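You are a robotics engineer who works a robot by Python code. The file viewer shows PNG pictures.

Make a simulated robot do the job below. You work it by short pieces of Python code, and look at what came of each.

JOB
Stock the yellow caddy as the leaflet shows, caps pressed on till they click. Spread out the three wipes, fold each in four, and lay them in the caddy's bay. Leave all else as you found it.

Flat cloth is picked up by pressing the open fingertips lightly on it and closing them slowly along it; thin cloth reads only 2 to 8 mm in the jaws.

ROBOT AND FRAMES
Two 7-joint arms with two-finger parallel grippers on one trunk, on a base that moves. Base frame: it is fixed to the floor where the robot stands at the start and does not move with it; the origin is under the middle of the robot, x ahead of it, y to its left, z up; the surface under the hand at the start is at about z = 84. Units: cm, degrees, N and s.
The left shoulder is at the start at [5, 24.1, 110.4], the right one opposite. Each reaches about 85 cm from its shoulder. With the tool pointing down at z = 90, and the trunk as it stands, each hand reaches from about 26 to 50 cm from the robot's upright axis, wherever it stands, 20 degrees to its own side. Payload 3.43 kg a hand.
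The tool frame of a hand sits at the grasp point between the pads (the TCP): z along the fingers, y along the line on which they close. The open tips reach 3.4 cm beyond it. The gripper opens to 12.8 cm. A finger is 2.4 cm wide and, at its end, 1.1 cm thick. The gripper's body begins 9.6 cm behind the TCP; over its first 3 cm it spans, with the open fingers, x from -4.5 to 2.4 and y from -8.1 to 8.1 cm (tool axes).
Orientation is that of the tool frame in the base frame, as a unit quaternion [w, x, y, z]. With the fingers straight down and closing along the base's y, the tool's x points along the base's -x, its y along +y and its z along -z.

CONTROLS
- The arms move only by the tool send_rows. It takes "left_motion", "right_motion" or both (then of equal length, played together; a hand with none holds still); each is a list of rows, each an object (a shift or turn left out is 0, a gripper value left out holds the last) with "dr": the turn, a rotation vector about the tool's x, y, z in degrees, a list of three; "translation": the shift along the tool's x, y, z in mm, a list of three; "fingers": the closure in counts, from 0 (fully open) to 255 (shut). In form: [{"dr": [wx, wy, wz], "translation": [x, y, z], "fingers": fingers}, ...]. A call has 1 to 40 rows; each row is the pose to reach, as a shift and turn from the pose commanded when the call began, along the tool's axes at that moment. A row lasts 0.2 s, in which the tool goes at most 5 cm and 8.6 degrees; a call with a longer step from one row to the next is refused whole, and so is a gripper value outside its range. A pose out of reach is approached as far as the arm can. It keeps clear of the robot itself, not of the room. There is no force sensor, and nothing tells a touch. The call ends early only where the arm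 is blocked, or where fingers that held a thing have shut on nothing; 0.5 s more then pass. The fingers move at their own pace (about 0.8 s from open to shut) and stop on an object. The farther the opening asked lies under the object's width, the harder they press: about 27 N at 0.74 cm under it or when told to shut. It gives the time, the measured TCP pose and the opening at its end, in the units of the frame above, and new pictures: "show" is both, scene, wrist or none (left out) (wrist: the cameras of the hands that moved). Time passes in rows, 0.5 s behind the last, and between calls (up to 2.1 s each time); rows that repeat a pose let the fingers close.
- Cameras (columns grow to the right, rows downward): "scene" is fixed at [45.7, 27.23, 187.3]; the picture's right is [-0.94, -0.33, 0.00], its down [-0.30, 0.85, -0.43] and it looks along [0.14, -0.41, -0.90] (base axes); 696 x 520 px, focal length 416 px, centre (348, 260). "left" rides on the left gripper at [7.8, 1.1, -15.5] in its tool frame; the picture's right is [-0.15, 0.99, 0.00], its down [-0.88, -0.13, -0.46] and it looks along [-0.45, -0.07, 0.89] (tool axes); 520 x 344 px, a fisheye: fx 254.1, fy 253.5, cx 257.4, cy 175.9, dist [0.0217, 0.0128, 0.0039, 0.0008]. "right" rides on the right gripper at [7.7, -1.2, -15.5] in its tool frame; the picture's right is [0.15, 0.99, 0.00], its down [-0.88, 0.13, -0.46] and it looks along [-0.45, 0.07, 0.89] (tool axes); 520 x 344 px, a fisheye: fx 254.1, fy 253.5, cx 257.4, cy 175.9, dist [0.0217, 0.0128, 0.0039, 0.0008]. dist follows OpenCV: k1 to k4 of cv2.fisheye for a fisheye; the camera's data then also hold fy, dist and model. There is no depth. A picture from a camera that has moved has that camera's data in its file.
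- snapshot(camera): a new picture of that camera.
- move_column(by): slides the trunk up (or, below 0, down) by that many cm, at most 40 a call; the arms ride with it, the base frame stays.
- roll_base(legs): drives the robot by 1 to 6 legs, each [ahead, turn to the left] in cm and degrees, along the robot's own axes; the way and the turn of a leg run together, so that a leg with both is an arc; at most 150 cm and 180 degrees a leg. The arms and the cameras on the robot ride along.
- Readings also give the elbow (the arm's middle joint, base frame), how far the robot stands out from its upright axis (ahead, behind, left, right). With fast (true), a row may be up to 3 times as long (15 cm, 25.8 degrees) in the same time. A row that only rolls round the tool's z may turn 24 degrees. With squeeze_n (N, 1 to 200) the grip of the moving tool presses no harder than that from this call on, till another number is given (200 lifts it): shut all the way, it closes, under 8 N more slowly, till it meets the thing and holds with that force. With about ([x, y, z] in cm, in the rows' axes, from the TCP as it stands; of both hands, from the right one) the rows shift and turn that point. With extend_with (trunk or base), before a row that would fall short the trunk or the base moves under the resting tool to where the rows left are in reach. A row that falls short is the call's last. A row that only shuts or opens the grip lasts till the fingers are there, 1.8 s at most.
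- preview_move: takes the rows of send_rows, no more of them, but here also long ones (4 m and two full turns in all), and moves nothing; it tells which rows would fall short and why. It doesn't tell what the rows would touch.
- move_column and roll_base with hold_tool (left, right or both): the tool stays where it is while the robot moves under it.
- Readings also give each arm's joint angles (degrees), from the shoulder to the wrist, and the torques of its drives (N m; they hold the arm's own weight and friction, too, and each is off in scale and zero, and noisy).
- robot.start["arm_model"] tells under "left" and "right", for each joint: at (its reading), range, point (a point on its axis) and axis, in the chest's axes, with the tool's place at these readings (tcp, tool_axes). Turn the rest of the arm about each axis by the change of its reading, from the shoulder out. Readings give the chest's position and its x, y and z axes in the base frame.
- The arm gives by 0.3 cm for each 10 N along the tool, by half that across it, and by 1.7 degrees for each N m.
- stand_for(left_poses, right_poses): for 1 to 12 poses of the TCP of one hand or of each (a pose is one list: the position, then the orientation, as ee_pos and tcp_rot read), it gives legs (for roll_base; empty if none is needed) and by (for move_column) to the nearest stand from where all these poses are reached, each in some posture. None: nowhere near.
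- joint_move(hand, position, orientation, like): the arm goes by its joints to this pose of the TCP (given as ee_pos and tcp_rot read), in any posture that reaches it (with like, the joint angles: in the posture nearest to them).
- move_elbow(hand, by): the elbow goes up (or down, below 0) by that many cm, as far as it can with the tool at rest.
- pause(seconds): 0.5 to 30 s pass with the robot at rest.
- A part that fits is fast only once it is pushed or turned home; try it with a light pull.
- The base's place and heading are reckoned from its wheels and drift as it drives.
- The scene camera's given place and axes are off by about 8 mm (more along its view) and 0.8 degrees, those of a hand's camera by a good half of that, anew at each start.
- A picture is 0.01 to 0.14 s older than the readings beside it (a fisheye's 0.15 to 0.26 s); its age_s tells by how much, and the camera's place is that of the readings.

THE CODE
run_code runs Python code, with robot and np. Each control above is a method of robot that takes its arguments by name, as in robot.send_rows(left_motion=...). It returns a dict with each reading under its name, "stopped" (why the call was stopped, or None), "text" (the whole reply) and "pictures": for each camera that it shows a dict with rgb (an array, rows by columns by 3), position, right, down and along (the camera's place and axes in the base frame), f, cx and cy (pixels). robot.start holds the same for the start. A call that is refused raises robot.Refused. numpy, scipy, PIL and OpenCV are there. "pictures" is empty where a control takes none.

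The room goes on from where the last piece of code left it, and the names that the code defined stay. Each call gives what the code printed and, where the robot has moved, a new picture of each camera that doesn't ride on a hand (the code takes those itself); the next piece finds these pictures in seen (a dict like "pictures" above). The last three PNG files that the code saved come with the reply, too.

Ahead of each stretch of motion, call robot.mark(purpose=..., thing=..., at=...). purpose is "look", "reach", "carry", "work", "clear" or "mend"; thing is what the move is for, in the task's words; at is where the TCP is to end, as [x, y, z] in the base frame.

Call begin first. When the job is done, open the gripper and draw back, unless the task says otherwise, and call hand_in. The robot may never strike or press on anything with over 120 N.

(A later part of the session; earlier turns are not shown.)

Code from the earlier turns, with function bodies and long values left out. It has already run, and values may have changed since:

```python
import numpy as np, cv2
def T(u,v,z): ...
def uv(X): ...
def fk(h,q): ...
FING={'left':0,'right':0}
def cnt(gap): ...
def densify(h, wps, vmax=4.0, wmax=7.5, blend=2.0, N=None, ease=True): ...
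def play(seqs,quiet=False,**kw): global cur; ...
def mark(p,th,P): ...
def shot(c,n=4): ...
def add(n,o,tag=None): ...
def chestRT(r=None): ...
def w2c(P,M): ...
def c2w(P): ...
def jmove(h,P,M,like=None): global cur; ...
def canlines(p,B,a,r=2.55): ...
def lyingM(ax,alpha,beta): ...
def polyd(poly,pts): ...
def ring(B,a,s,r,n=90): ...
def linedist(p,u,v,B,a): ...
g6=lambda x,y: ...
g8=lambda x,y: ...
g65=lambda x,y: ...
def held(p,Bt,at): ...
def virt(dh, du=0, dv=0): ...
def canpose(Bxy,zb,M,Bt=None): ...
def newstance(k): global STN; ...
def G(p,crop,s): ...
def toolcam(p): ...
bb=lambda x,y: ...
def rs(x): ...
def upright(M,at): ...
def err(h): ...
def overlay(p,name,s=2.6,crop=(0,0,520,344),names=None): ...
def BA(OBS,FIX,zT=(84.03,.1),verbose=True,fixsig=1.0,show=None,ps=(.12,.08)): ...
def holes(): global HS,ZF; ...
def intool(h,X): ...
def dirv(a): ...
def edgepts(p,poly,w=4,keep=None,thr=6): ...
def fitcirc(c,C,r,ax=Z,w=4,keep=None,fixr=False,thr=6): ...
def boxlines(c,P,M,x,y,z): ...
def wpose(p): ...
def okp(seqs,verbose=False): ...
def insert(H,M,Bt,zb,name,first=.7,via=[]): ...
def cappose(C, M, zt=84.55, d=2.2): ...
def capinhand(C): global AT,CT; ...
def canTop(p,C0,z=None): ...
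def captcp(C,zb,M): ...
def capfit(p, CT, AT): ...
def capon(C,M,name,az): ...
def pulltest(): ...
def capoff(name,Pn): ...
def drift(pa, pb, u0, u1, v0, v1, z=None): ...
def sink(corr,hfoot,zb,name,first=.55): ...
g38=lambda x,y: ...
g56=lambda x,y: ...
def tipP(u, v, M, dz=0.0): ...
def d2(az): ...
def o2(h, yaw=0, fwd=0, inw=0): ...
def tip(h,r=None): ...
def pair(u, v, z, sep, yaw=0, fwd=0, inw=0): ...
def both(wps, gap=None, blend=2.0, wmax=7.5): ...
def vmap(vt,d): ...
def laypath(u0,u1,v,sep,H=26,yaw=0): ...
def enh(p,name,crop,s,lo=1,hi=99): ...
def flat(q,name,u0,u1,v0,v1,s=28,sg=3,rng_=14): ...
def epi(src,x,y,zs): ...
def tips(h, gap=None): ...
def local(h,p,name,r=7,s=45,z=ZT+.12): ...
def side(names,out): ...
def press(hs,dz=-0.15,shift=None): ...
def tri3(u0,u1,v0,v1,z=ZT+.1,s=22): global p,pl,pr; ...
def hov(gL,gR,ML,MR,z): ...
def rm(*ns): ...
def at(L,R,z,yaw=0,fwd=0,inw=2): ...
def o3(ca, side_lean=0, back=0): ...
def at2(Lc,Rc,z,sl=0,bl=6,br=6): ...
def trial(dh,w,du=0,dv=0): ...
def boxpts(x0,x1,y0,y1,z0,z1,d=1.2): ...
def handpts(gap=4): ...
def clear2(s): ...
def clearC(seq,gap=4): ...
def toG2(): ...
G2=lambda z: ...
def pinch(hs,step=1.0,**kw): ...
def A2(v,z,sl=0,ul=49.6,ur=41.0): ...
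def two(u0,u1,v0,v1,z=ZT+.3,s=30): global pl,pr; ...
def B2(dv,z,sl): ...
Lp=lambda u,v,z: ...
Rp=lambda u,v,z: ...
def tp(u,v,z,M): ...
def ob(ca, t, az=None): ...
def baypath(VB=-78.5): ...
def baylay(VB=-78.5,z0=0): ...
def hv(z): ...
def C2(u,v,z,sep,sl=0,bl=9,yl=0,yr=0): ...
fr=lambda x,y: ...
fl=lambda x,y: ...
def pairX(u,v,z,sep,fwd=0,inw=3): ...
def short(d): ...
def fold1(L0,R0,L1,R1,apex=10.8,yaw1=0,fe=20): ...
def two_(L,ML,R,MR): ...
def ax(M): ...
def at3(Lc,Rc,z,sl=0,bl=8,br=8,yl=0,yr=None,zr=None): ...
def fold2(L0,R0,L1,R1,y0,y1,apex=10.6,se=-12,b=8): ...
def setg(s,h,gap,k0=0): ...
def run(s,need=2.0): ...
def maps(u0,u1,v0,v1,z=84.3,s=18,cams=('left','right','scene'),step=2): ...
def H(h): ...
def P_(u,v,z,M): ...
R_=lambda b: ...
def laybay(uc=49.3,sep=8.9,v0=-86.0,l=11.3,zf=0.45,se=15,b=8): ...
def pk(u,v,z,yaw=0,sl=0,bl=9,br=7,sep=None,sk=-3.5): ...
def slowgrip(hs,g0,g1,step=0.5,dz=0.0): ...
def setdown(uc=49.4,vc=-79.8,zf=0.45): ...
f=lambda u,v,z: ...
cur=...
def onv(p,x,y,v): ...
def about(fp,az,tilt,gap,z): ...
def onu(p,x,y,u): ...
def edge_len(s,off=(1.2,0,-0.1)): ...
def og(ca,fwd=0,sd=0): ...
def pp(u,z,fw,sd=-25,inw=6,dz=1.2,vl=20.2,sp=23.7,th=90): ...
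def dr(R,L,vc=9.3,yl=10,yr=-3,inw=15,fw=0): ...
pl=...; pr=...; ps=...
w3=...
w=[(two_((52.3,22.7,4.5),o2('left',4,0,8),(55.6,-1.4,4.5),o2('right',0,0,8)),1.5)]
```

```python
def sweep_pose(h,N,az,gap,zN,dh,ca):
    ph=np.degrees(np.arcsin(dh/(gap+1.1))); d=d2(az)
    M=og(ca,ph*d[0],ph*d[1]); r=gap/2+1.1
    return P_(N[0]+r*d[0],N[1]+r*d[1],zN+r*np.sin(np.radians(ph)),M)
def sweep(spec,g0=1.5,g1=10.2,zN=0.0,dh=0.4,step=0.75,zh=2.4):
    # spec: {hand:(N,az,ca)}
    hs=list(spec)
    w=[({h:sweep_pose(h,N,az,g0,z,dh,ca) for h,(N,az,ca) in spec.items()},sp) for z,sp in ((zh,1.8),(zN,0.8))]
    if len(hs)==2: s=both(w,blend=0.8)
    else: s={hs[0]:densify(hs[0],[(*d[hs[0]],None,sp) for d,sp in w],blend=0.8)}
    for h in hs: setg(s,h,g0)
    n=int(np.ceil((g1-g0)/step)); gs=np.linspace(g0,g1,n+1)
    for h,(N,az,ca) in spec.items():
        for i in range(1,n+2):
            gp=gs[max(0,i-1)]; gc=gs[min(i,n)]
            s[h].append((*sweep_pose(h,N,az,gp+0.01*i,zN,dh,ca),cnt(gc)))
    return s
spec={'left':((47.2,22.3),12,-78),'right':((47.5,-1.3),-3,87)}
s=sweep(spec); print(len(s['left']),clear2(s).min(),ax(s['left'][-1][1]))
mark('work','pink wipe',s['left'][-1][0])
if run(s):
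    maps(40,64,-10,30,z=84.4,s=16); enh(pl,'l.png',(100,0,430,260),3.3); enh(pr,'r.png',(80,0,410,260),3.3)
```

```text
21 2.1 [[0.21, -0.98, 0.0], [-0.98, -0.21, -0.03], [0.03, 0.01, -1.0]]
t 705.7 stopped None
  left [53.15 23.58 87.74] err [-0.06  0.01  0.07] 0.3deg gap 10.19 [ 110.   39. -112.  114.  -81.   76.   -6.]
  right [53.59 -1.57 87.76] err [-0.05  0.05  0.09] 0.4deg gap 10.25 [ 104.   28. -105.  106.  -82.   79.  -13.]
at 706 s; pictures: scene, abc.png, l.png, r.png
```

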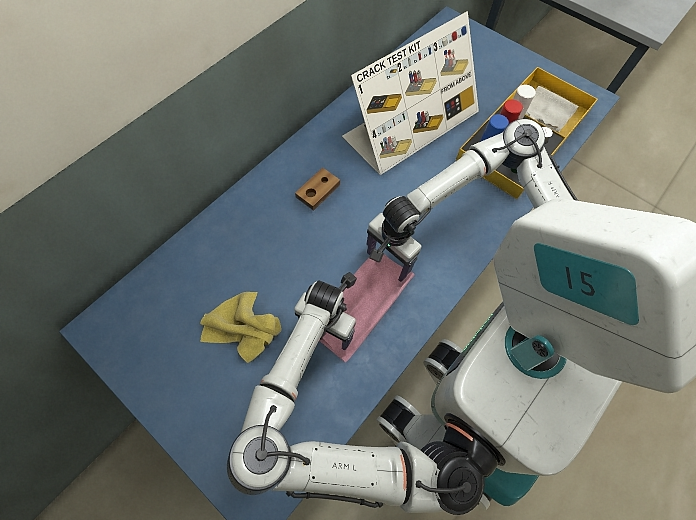

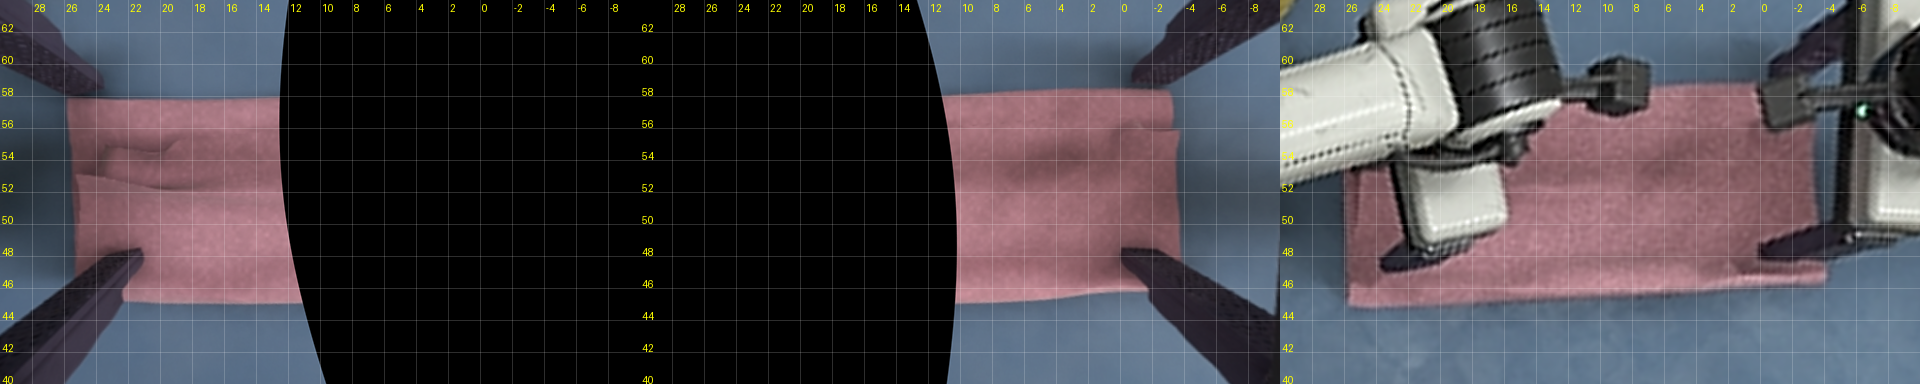

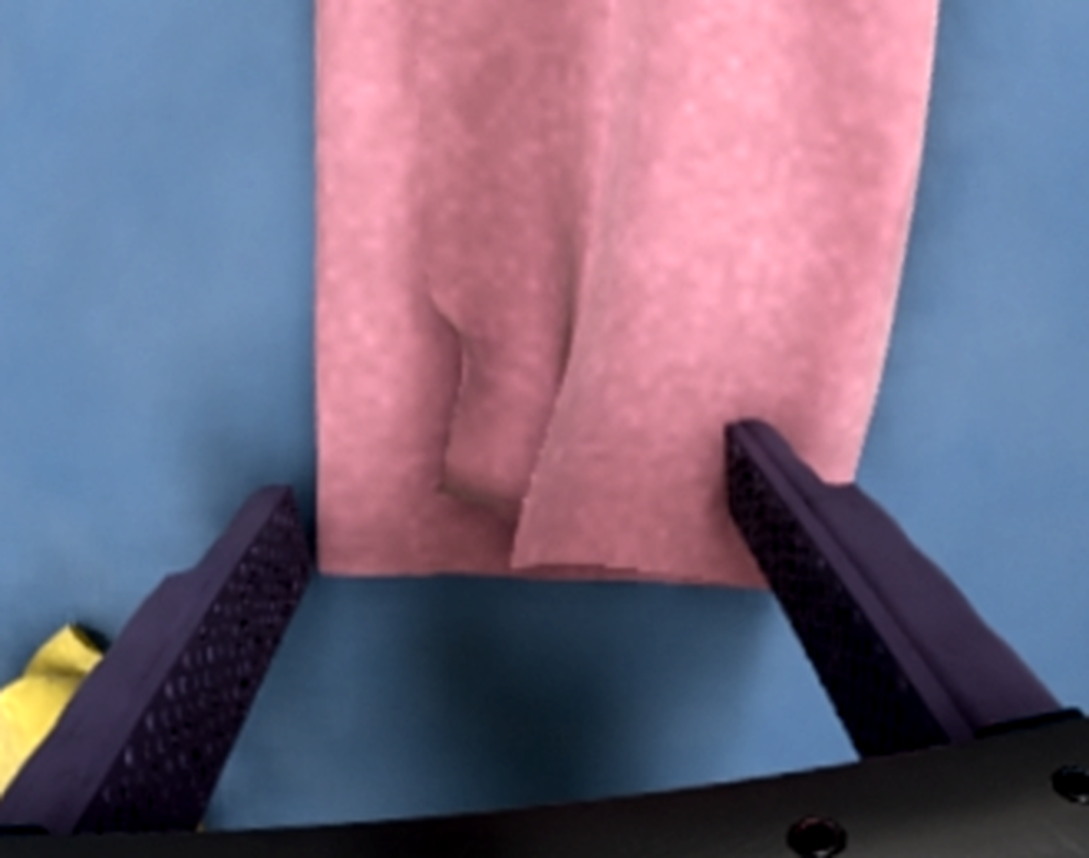

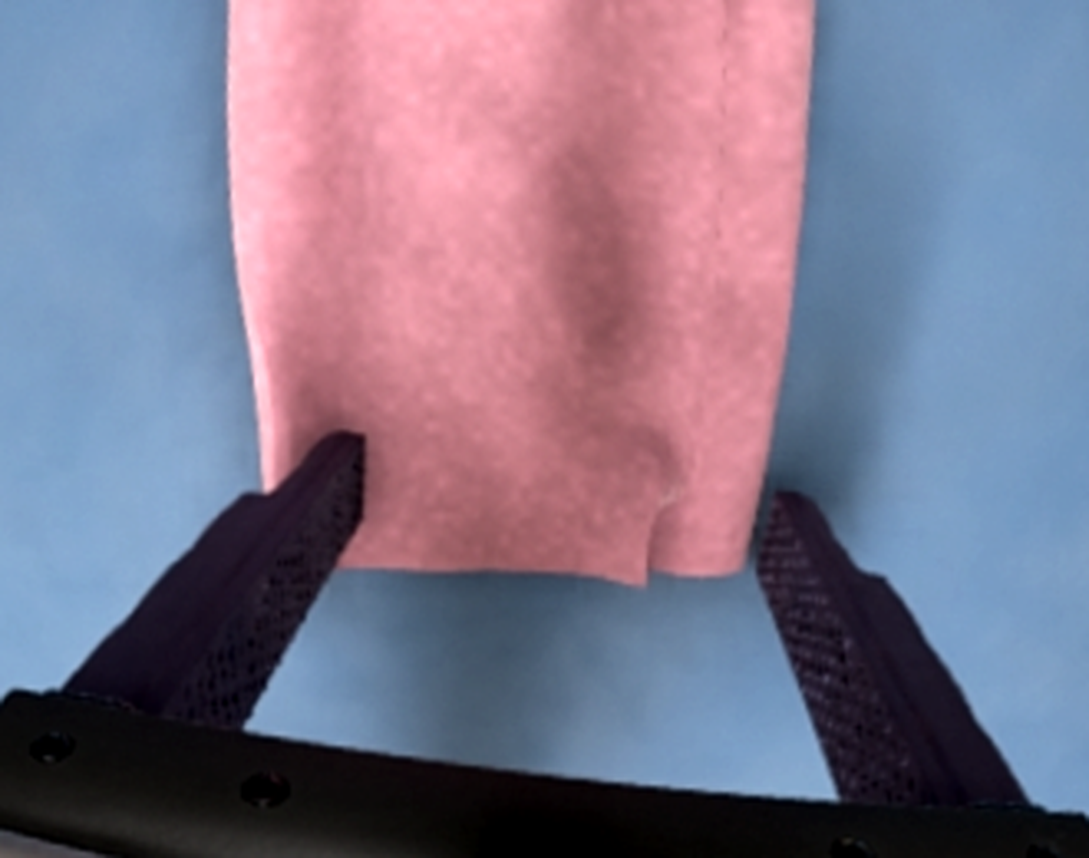

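```python
def sweep_pose(h,N,az,gap,zN,dh,ca,inw=0):
    ph=np.degrees(np.arcsin(dh/(gap+1.1))); d=d2(az); c=d2(ca)
    M=og(ca,ph*d[0]+inw*c[0],ph*d[1]+inw*c[1]); r=gap/2+1.1
    return P_(N[0]+r*d[0],N[1]+r*d[1],zN+r*np.sin(np.radians(ph))+1.2*np.sin(np.radians(abs(inw))),M)
def sweep(spec,g0,g1,zN=-0.1,dh=0.1,step=0.75,zh=2.0,inw=0,lift=None):
    hs=list(spec); w=[]
    if lift: w.append(({h:(H(h)[0]+[0,0,lift],H(h)[1]) for h in hs},1.5))
    w+=[({h:sweep_pose(h,N,az,g0,z,dh,ca,inw) for h,(N,az,ca) in spec.items()},sp) for z,sp in ((zh,1.2),(zN,0.7))]
    if len(hs)==2: s=both(w,blend=0.8)
    else: s={hs[0]:densify(hs[0],[(*d[hs[0]],None,sp) for d,sp in w],blend=0.8)}
    for h in hs: setg(s,h,g0,1 if lift else 0)
    n=int(np.ceil((g1-g0)/step)); gs=np.linspace(g0,g1,n+1)
    for h,(N,az,ca) in spec.items():
        for i in range(1,n+2):
            gp=gs[max(0,i-1)]; gc=gs[min(i,n)]
            s[h].append((*sweep_pose(h,N,az,gp+0.01*i,zN,dh,ca,inw),cnt(gc)))
    return s
spec={'left':((49.2,20.6),14,-76),'right':((50.0,3.2),0,90)}
s=sweep(spec,3.1,9.2,inw=9,lift=2.2); print(len(s['left']),clear2(s),[round(uv(r[0])[2]-87.4,1) for r in s['left']])
if run(s):
    maps(40,64,-10,30,z=84.4,s=16); enh(pl,'l.png',(100,0,430,260),3.3); enh(pr,'r.png',(80,0,410,260),3.3)
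```

```text
19 [3.9 3.8 3.4 3.  2.6 2.4 2.4 2.4 2.4 2.4 2.5 2.6 2.7 2.8 2.9 3.  3.1 3.2 3.3] [np.float64(1.3), np.float64(2.4), np.float64(2.4), np.float64(2.3), np.float64(2.3), np.float64(1.9), np.float64(1.3), np.float64(0.6), np.float64(0.2), np.float64(0.2), np.float64(0.2), np.float64(0.2), np.float64(0.2), np.float64(0.2), np.float64(0.2), np.float64(0.2), np.float64(0.2), np.float64(0.2), np.float64(0.2)]
t 710.1 stopped None
  left [54.54 22.53 87.68] err [-0.07  0.03  0.13] 0.4deg gap 9.18 [ 108.   44. -111.  112.  -80.   69.  -10.]
  right [55.7   2.8  87.71] err [-0.02  0.13  0.16] 0.4deg gap 9.18 [ 100.   26. -101.   99.  -79.   73.  -21.]
at 710 s; pictures: scene, abc.png, l.png, r.png
```

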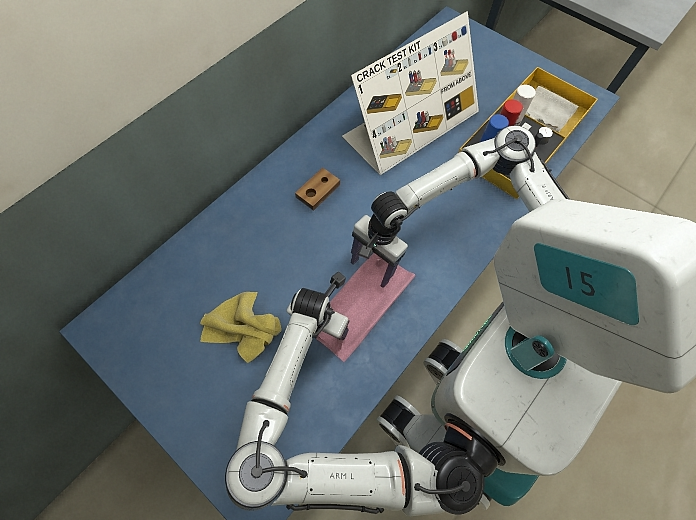

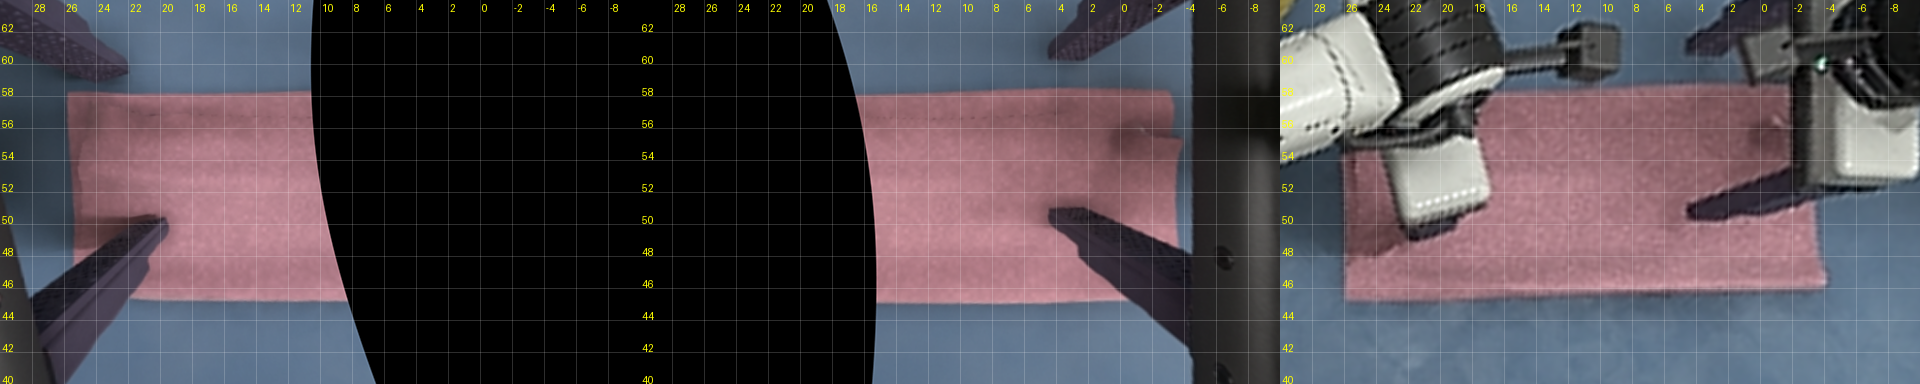

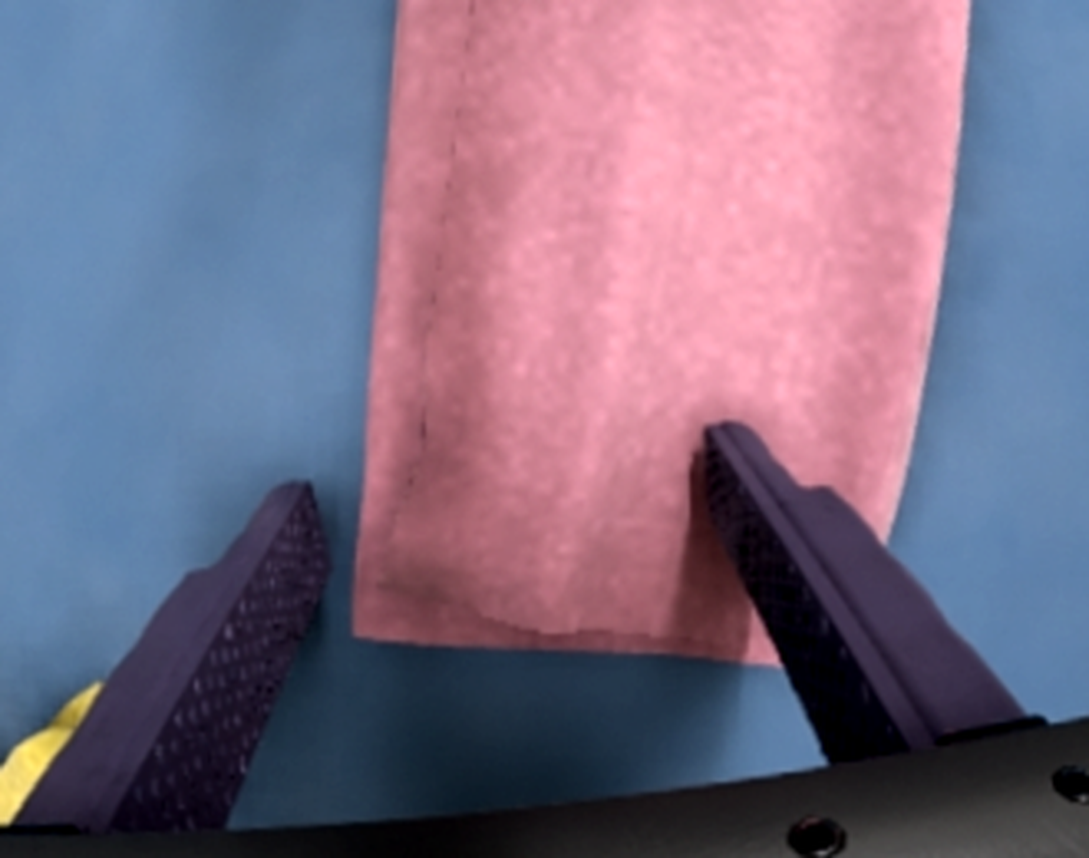

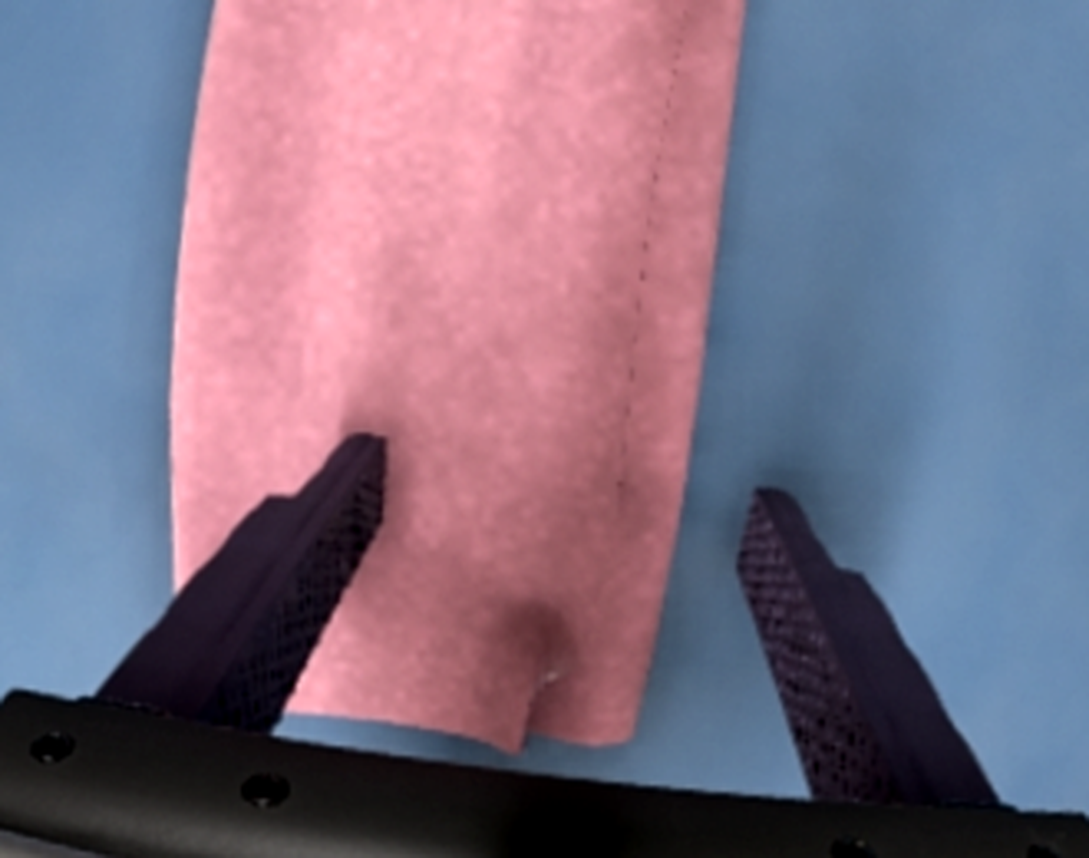

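```python
gL=(55.5,24.0); gR=(47.2,23.7)
up={h:(H(h)[0]+[0,0,3],H(h)[1]) for h in ('left','right')}
wa=[(up,1.8),(two_((58,26,5),o3(-42,0,0),(50,4,6),o3(130,0,0)),3),
    (two_((58.5,26,4.5),o3(-8,0,7),(46,12,5.5),o3(168,0,7)),3),
    (two_((56.5,24.6,3.2),o3(2,0,9),(46.5,20.5,4.2),o3(182,0,9)),3),
    (at3(gL,gR,2.0,0,9,9,2,zr=2.8),1.5)]
s=both(wa,wmax=8.3); setg(s,'left',4.6,3); setg(s,'right',4.6,3); print(len(s['left']),clear2(s))
w2=fold2(gL,gR,(55.5,0.8),(47.2,0.8),2,2,se=10,b=9); print(okp(both(wa+w2)))
mark('reach','pink wipe',wa[-1][0]['left'][0])
if run(s):
    pl=shot('left'); pr=shot('right')
    local('left',pl,'l.png',z=84.4); local('right',pr,'r.png',z=84.4); enh(pl,'l2.png',(150,40,400,260),4)
```

```text
19 [3.3 3.3 3.  2.3 5.4 4.7 6.8 5.2 5.4 4.6 3.4 2.3 4.5 5.3 5.4 4.9 4.  3.4 3.3]
True
t 714.2 stopped None
  left [56.04 24.05 89.46] err [0.   0.03 0.05] 0.2deg gap 4.65 [ 112.   34. -116.   96.  -65.   80.   58.]
  right [46.71 23.77 90.16] err [ 0.04  0.09 -0.05] 0.3deg gap 4.59 [104. -15. -96.  84. -85.  83. -84.]
at 714 s; pictures: scene, l.png, r.png, l2.png
```

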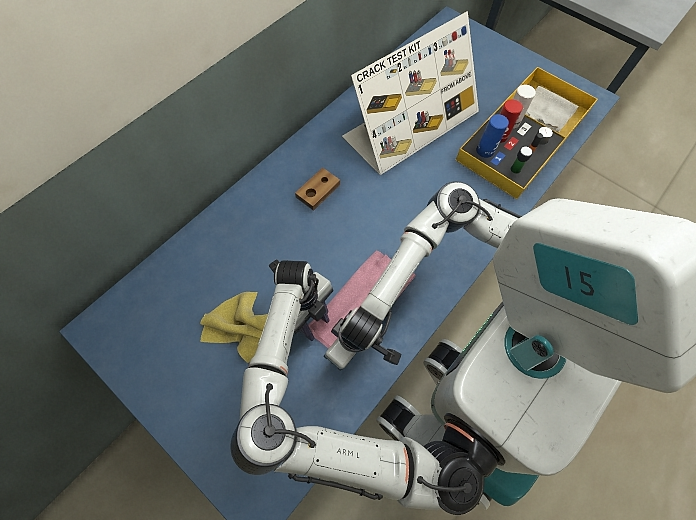

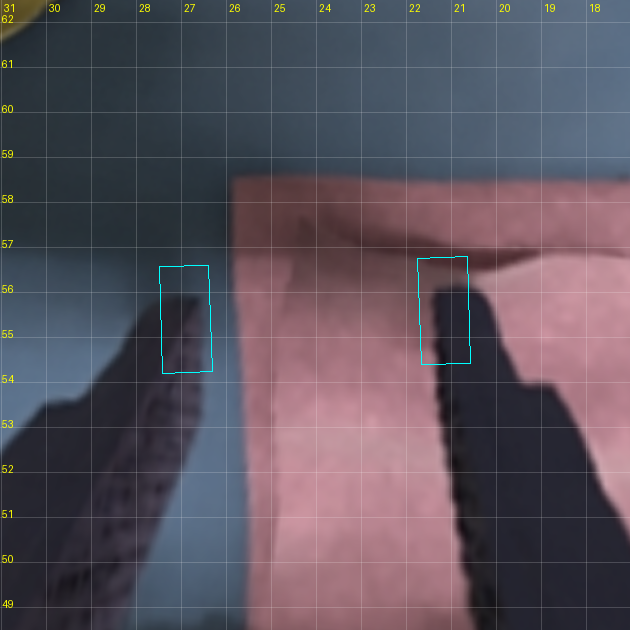

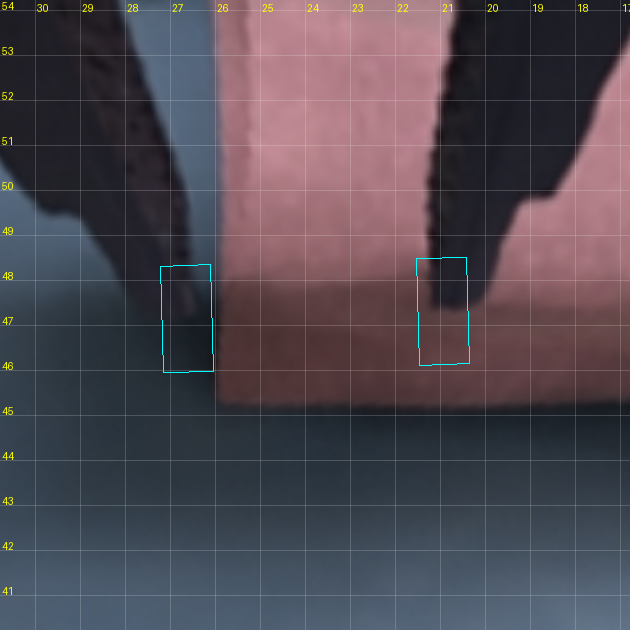

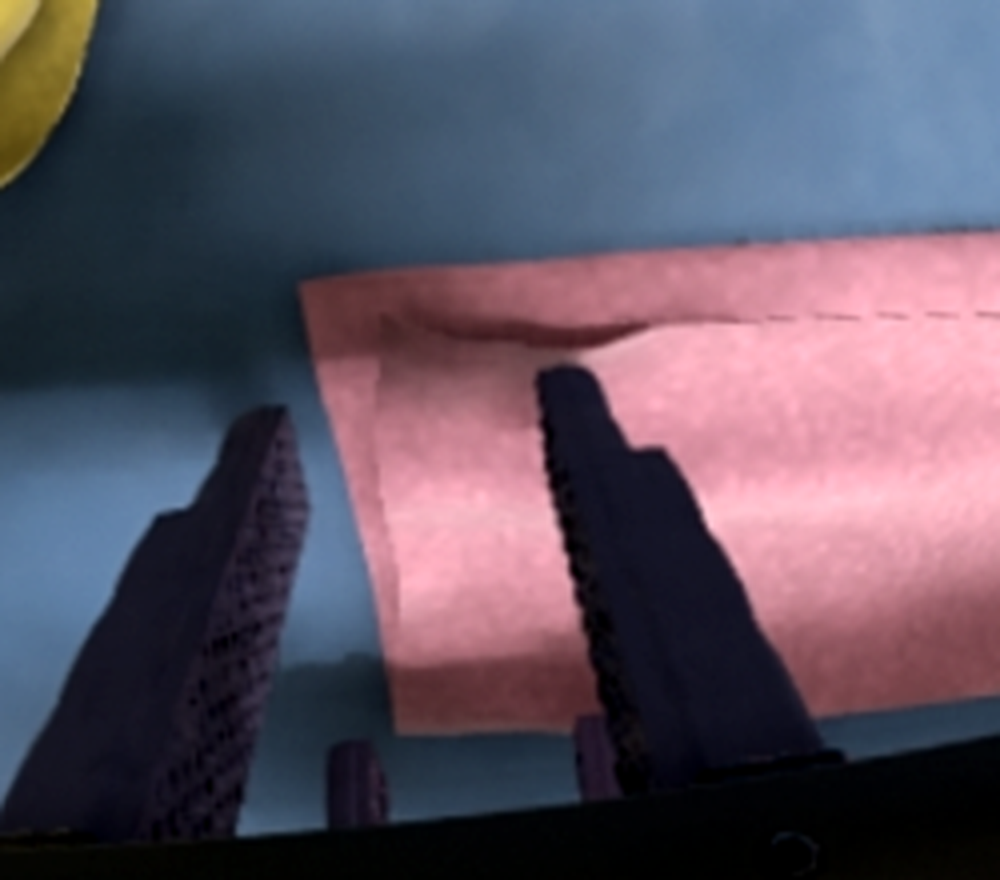

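```python
press(['left','right'],-0.18,shift={'left':(-0.1,-0.1),'right':(0.0,0.45)})
def pinch2(gs,n=4):
    seq={}
    for h,g in gs.items():
        P,M=H(h); seq[h]=[(P,M,cnt(g*(1-(i+1)/n))) if i<n-1 else (P,M,255) for i in range(n)]
    try: play(seq)
    except RuntimeError as e: print(str(e)[:100])
pinch2({'left':4.6,'right':4.6},3)
tl,tr=tip('left'),tip('right'); print(tl,tr)
maps(40,64,-8,30,z=84.3,s=17)
```

```text
t 715.6 stopped None
  left [55.95 23.93 87.72] err [0.02 0.01 0.3 ] 0.2deg gap 4.65 [ 112.   33. -118.   96.  -65.   77.   58.]
  right [46.66 24.13 87.68] err [-0.01 -0.    0.26] 0.3deg gap 4.62 [101. -16. -98.  84. -87.  81. -84.]
t 722.4 stopped None
  left [55.95 23.86 87.73] err [ 0.02 -0.05  0.31] 0.2deg gap 1.01 [ 111.   33. -118.   96.  -65.   77.   58.]
  right [46.67 24.16 87.69] err [0.01 0.02 0.27] 0.2deg gap 0.67 [101. -16. -98.  84. -87.  81. -84.]
[55.42 23.85 84.37] [47.21 24.17 84.33]
at 722 s; pictures: scene, abc.png
```

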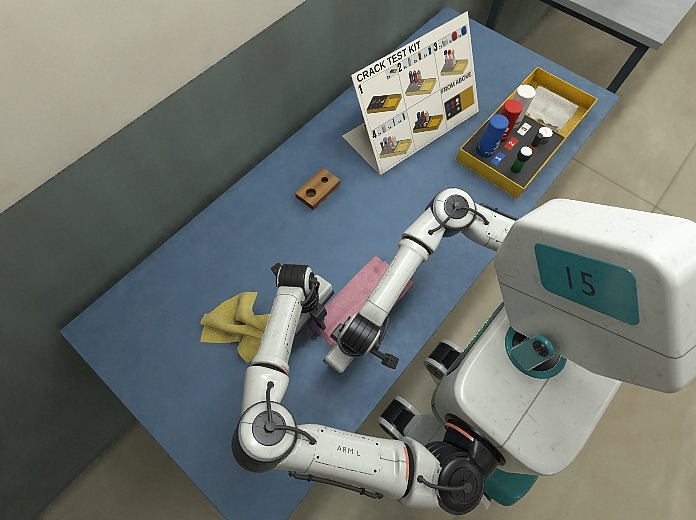

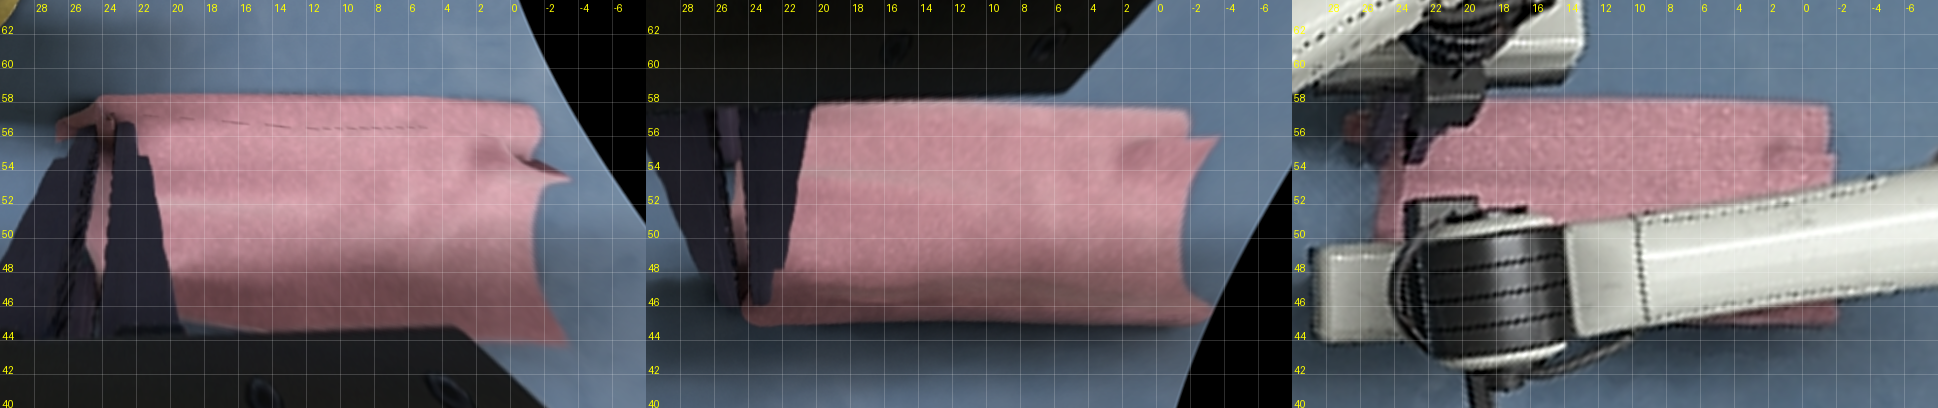

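```python
print(tip('left'),tip('right'),FING)
maps(35,70,-10,35,z=84.3,cams=('scene','left','right'))
```

```text
[55.42 23.85 84.37] [47.21 24.17 84.33] {'left': 255, 'right': 255}
at 722 s; pictures: none, as the robot has not moved
```

View abc.png

```text
The path abc.png is not an absolute path, it should start with `/`. Maybe you meant /abc.png?
```

```python
import os
print(os.getcwd())
maps(35,70,-10,35,z=84.3,cams=('scene','left','right'))
from PIL import Image
Image.fromarray(ps['rgb']).resize((1392,1040)).save('s.png')
Image.open('abc.png').save('abc2.png')
print(ax(H('left')[1]) if False else H('left'),H('right'))
print(cur['text'] if isinstance(cur,dict) else cur)
```

```text
/workdir/runs/start0
(array([60.82,  1.3 , 87.42]), array([[ 0.93, -0.34, -0.15],
       [-0.34, -0.94,  0.05],
       [-0.16, -0.  , -0.99]])) (array([52.3 ,  4.95, 87.42]), array([[-0.93,  0.34,  0.15],
       [ 0.34,  0.94, -0.05],
       [-0.16, -0.  , -0.99]]))
t: 722.4
left_ee_pos: [60.53, 1.44, 87.73]
left_tcp_rot: [-0.014, 0.982, -0.173, -0.076]
left_finger_gap: 1.01
left_joint angles: [111.4, 32.9, -118.1, 96.3, -65.3, 77.4, 57.8]
left_joint torques: [10.5, -1.87, 4.79, -1.2, -0.14, 0.13, 0.03]
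left_elbow: [57.1, 28.2, 119.3]
right_ee_pos: [52.03, 5.16, 87.69]
right_tcp_rot: [0.078, 0.171, 0.982, -0.015]
right_finger_gap: 0.67
right_joint angles: [101.4, -16.4, -98.4, 83.8, -86.9, 80.9, -83.6]
right_joint torques: [9.11, 1.1, 4.66, -0.67, 0.24, -0.24, -0.05]
right_elbow: [39.0, -21.6, 115.8]
left joints allow a turn about the tool's z of: [230.0, -130.0]
right joints allow a turn about the tool's z of: [190.0, -80.0]
trunk travel left (down, up): [-27.5, 12.6]
robot x, y, heading: [13.53, 4.18, -23.4]
stands out: [57.0, 28.0, 47.0, 30.0]
chest position: [13.39, 4.08, 110.36]
chest axes: [[0.9181, -0.3963, 0.0009], [0.3963, 0.9181, 0.0004], [-0.001, -0.0001, 1.0]]
at 722 s; pictures: s.png
```

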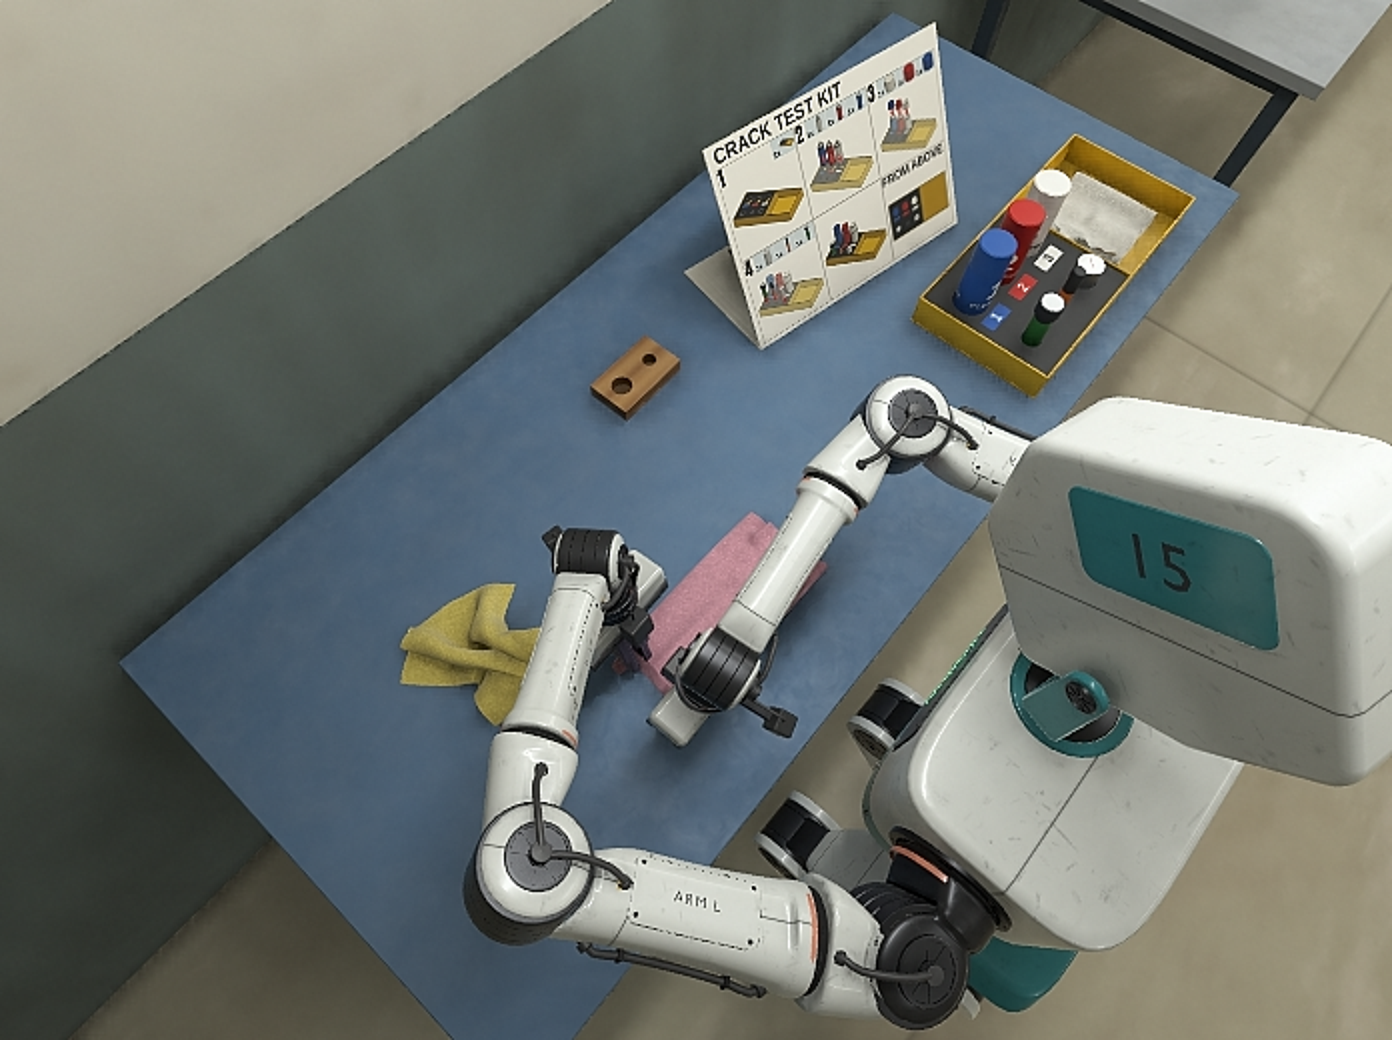

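View /workdir/runs/start0/abc.png

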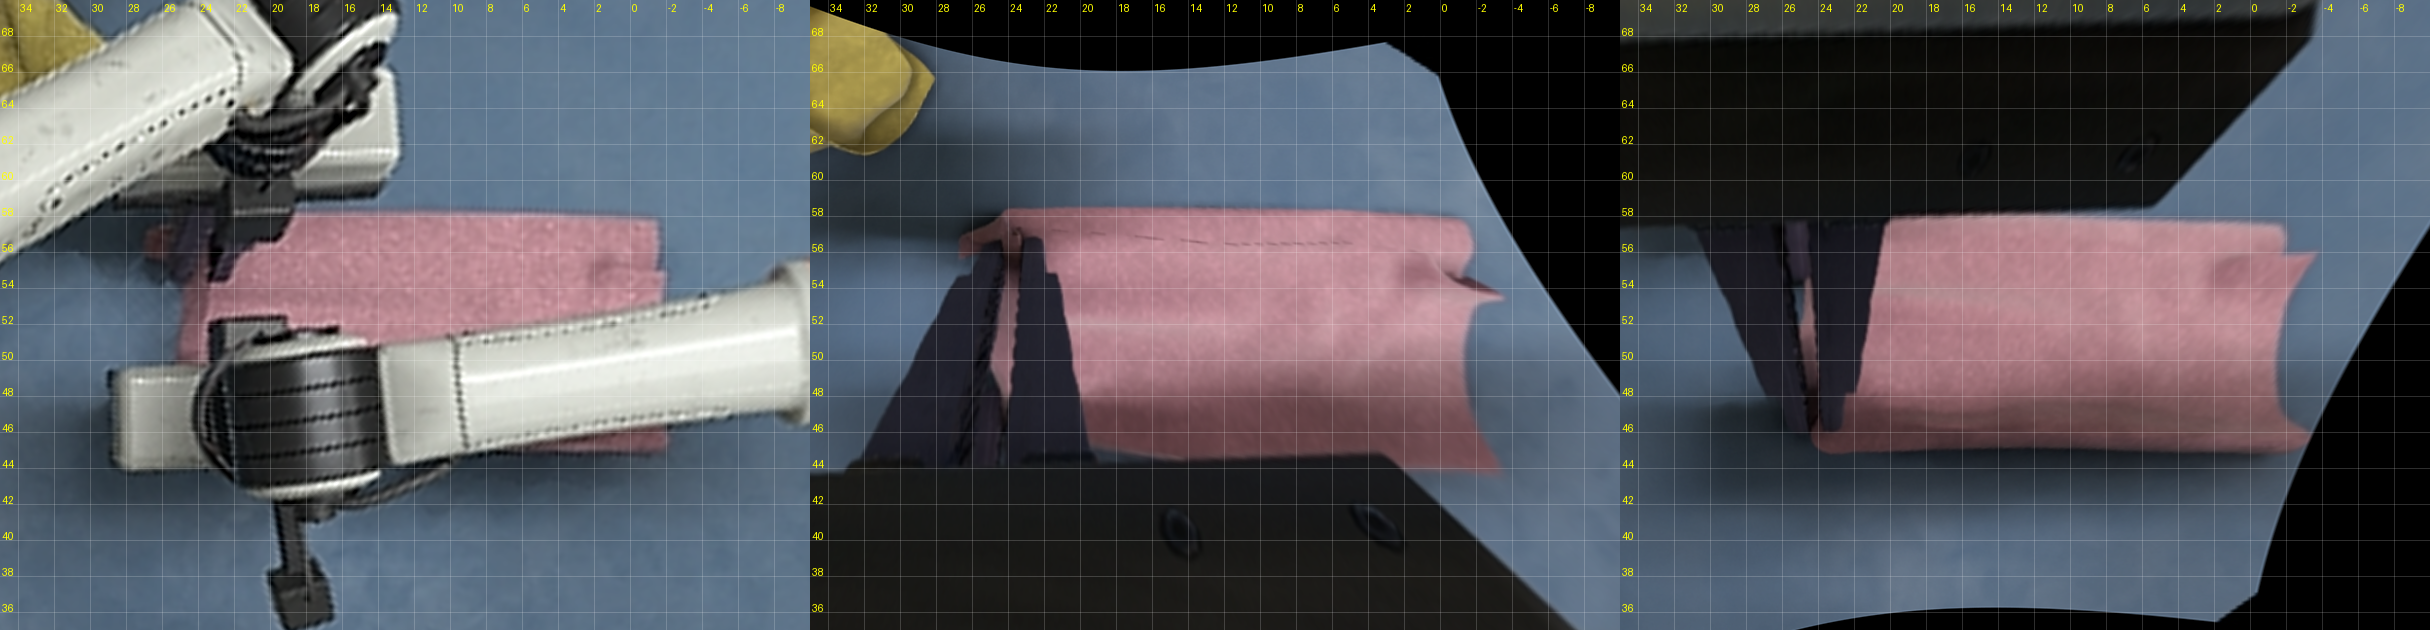

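```python
def tipof(pose):
    P,M=pose[0],pose[1]
    return np.round(uv(P+M[:,2]*3.4),2)
L0=np.array([55.42,23.85]);R0=np.array([47.21,24.17])
w=fold2(L0,R0,np.array([55.1,1.3]),np.array([46.9,1.3]),2,-1,apex=10.8,se=10,b=9)
print(type(w),len(w))
for x in w:
    d=x[0] if isinstance(x,tuple) else x
    print({h:tipof(d[h]) for h in d}, x[1] if isinstance(x,tuple) else '', np.round(d['left'][1][:,2],2))
print([k for k in ['sep4','L0','R0','L1','R1'] if k in globals()])
print(uv(H('left')[0]), tip('left'))
```

```text
<class 'list'> 4
{'left': array([55.37, 20.02, 89.99]), 'right': array([47.16, 20.28, 89.99])} 2.5 [-0.15  0.05 -0.99]
{'left': array([55.26, 12.58, 94.85]), 'right': array([47.06, 12.74, 94.85])} 2.5 [-0.13  0.11 -0.99]
{'left': array([55.16,  5.36, 90.53]), 'right': array([46.96,  5.42, 90.53])} 2.2 [-0.1   0.17 -0.98]
{'left': array([55.1 ,  1.3 , 85.85]), 'right': array([46.9 ,  1.3 , 85.85])} 1.5 [-0.08  0.22 -0.97]
['sep4', 'L0', 'R0', 'L1', 'R1']
[55.93 23.92 87.42] [55.42 23.85 84.37]
at 722 s; pictures: none, as the robot has not moved
```

```python
mark('work','pink wipe',T(55.1,1.3,89))
s=both(w[:2])
r=run(s)
print(tip('left'),tip('right'),cur['left_finger_gap'],cur['right_finger_gap'])
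maps(35,70,-10,35,z=84.3,cams=('scene','left','right'))
a=Image.fromarray(pl['rgb']).resize((1040,688));b=Image.fromarray(pr['rgb']).resize((1040,688))
c=Image.new('RGB',(2080,688));c.paste(a,(0,0));c.paste(b,(1040,0));c.save('w.png')
enh(ps,'s.png',(270,230,430,380),7)
```

```text
t 724.7 stopped None
  left [55.74 12.45 98.22] err [-0.05  0.04  0.02] 0.2deg gap 0.98 [ 117.   13. -108.   81.  -55.   90.   64.]
  right [46.54 12.54 98.21] err [ 0.01 -0.01  0.01] 0.2deg gap 0.2 [110.   8. -87. 106. -79.  88. -83.]
[55.2  12.61 94.87] [47.06 12.71 94.86] 0.98 0.2
at 725 s; pictures: scene, s.png
```

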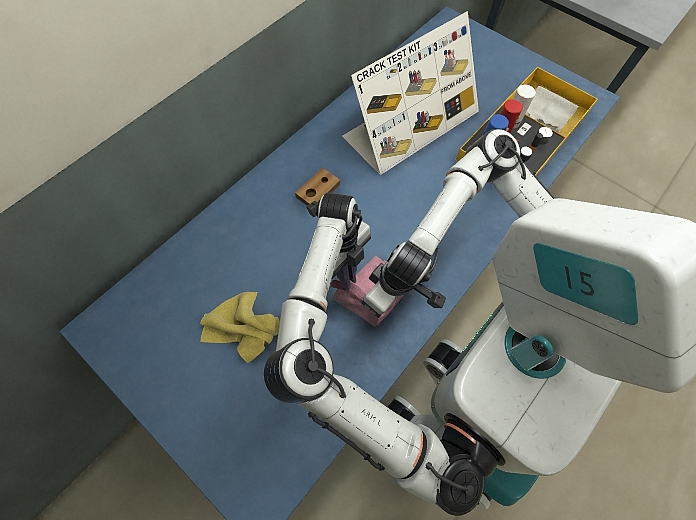

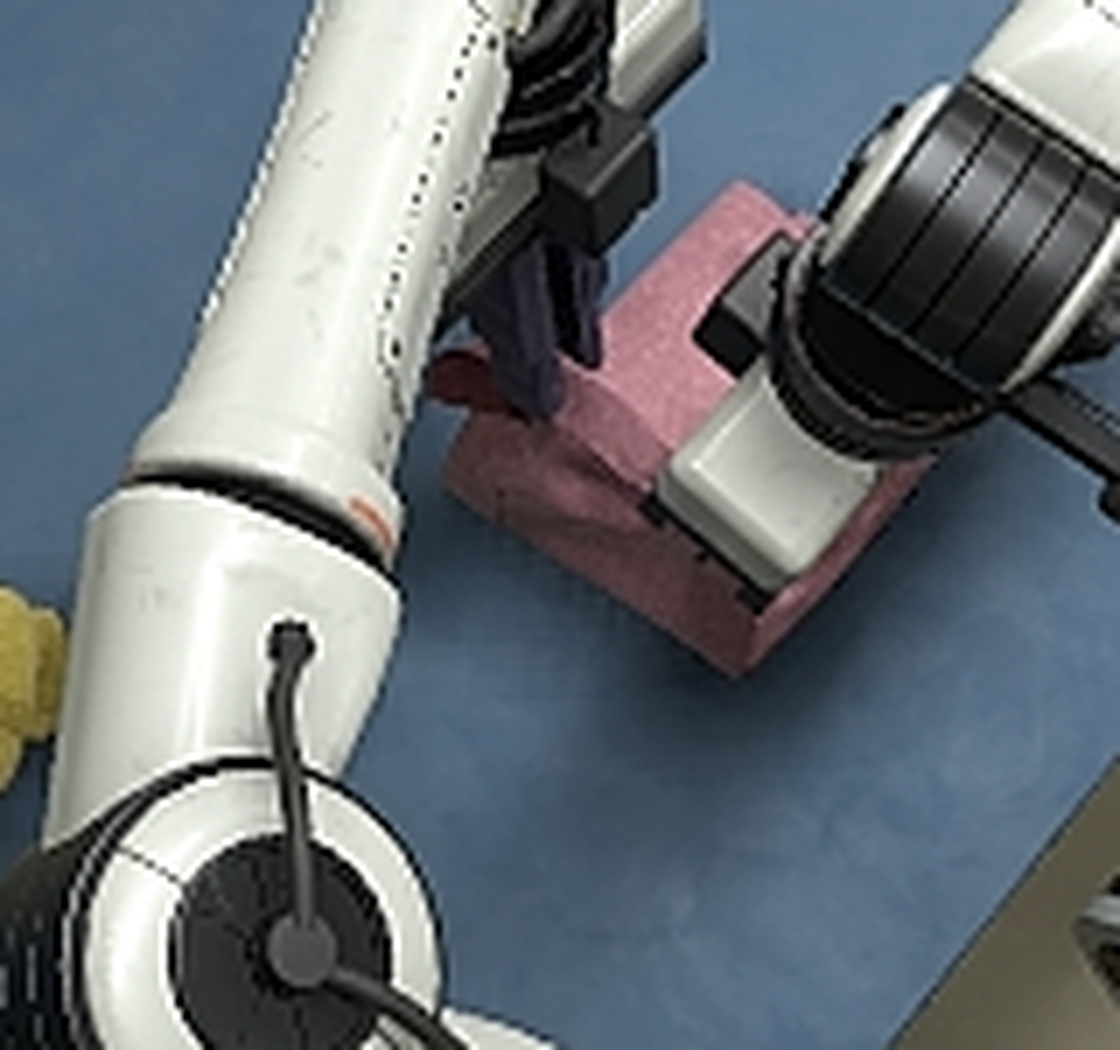

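View /workdir/runs/start0/w.png

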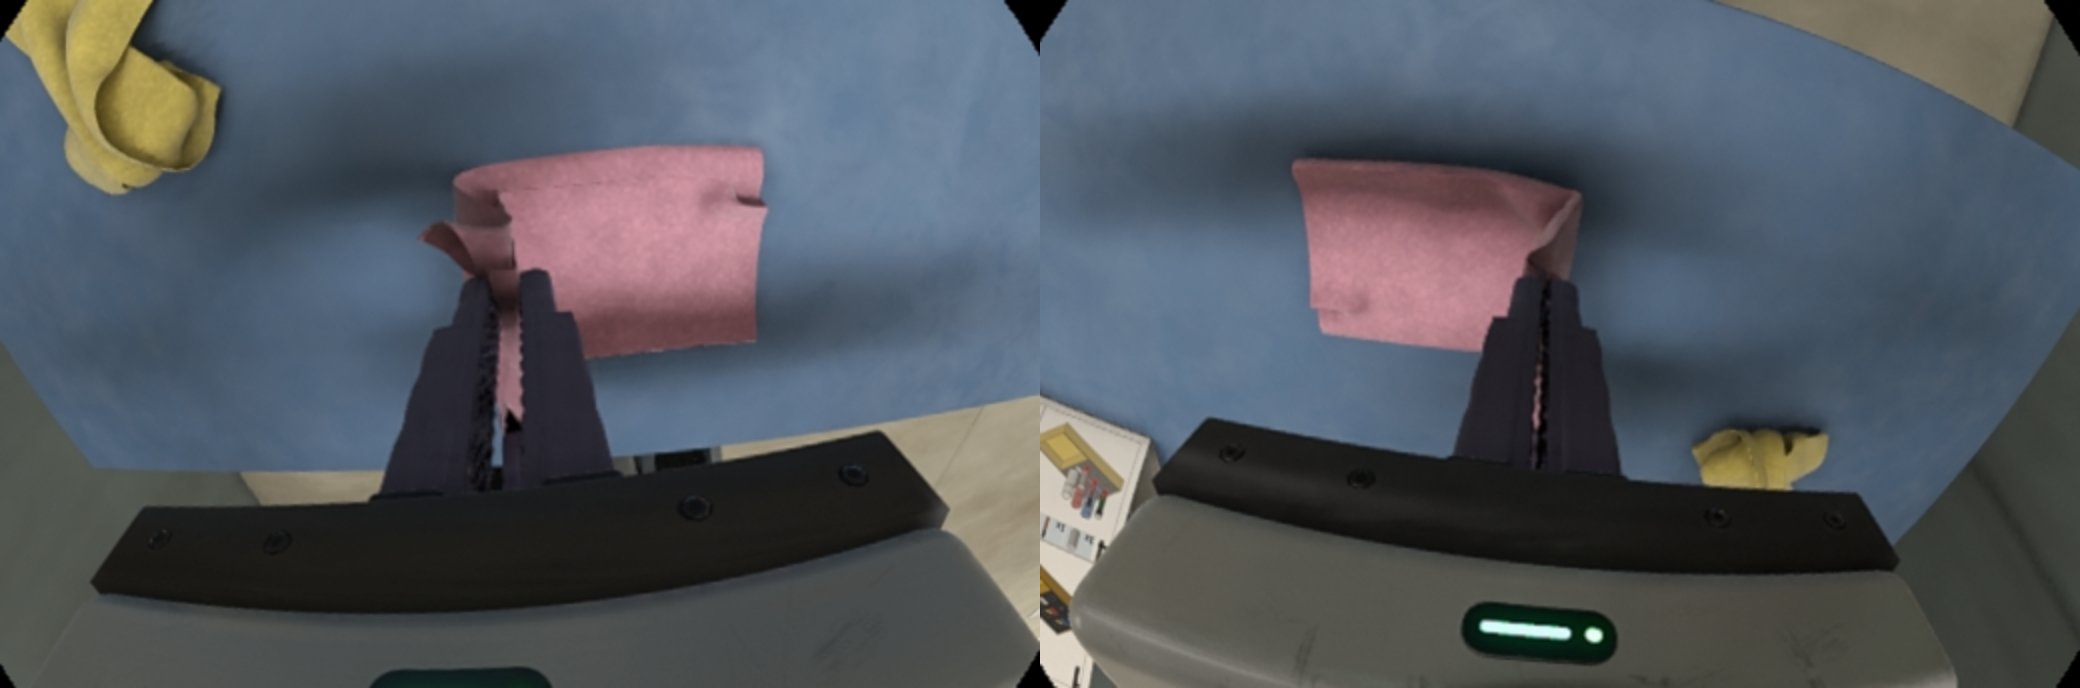

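```python
ps=shot('scene',12); pl=shot('left',8)
enh(ps,'s.png',(322,270,392,335),14)
enh(pl,'l.png',(195,60,395,190),7)
```

```text
at 725 s; pictures: s.png, l.png
```

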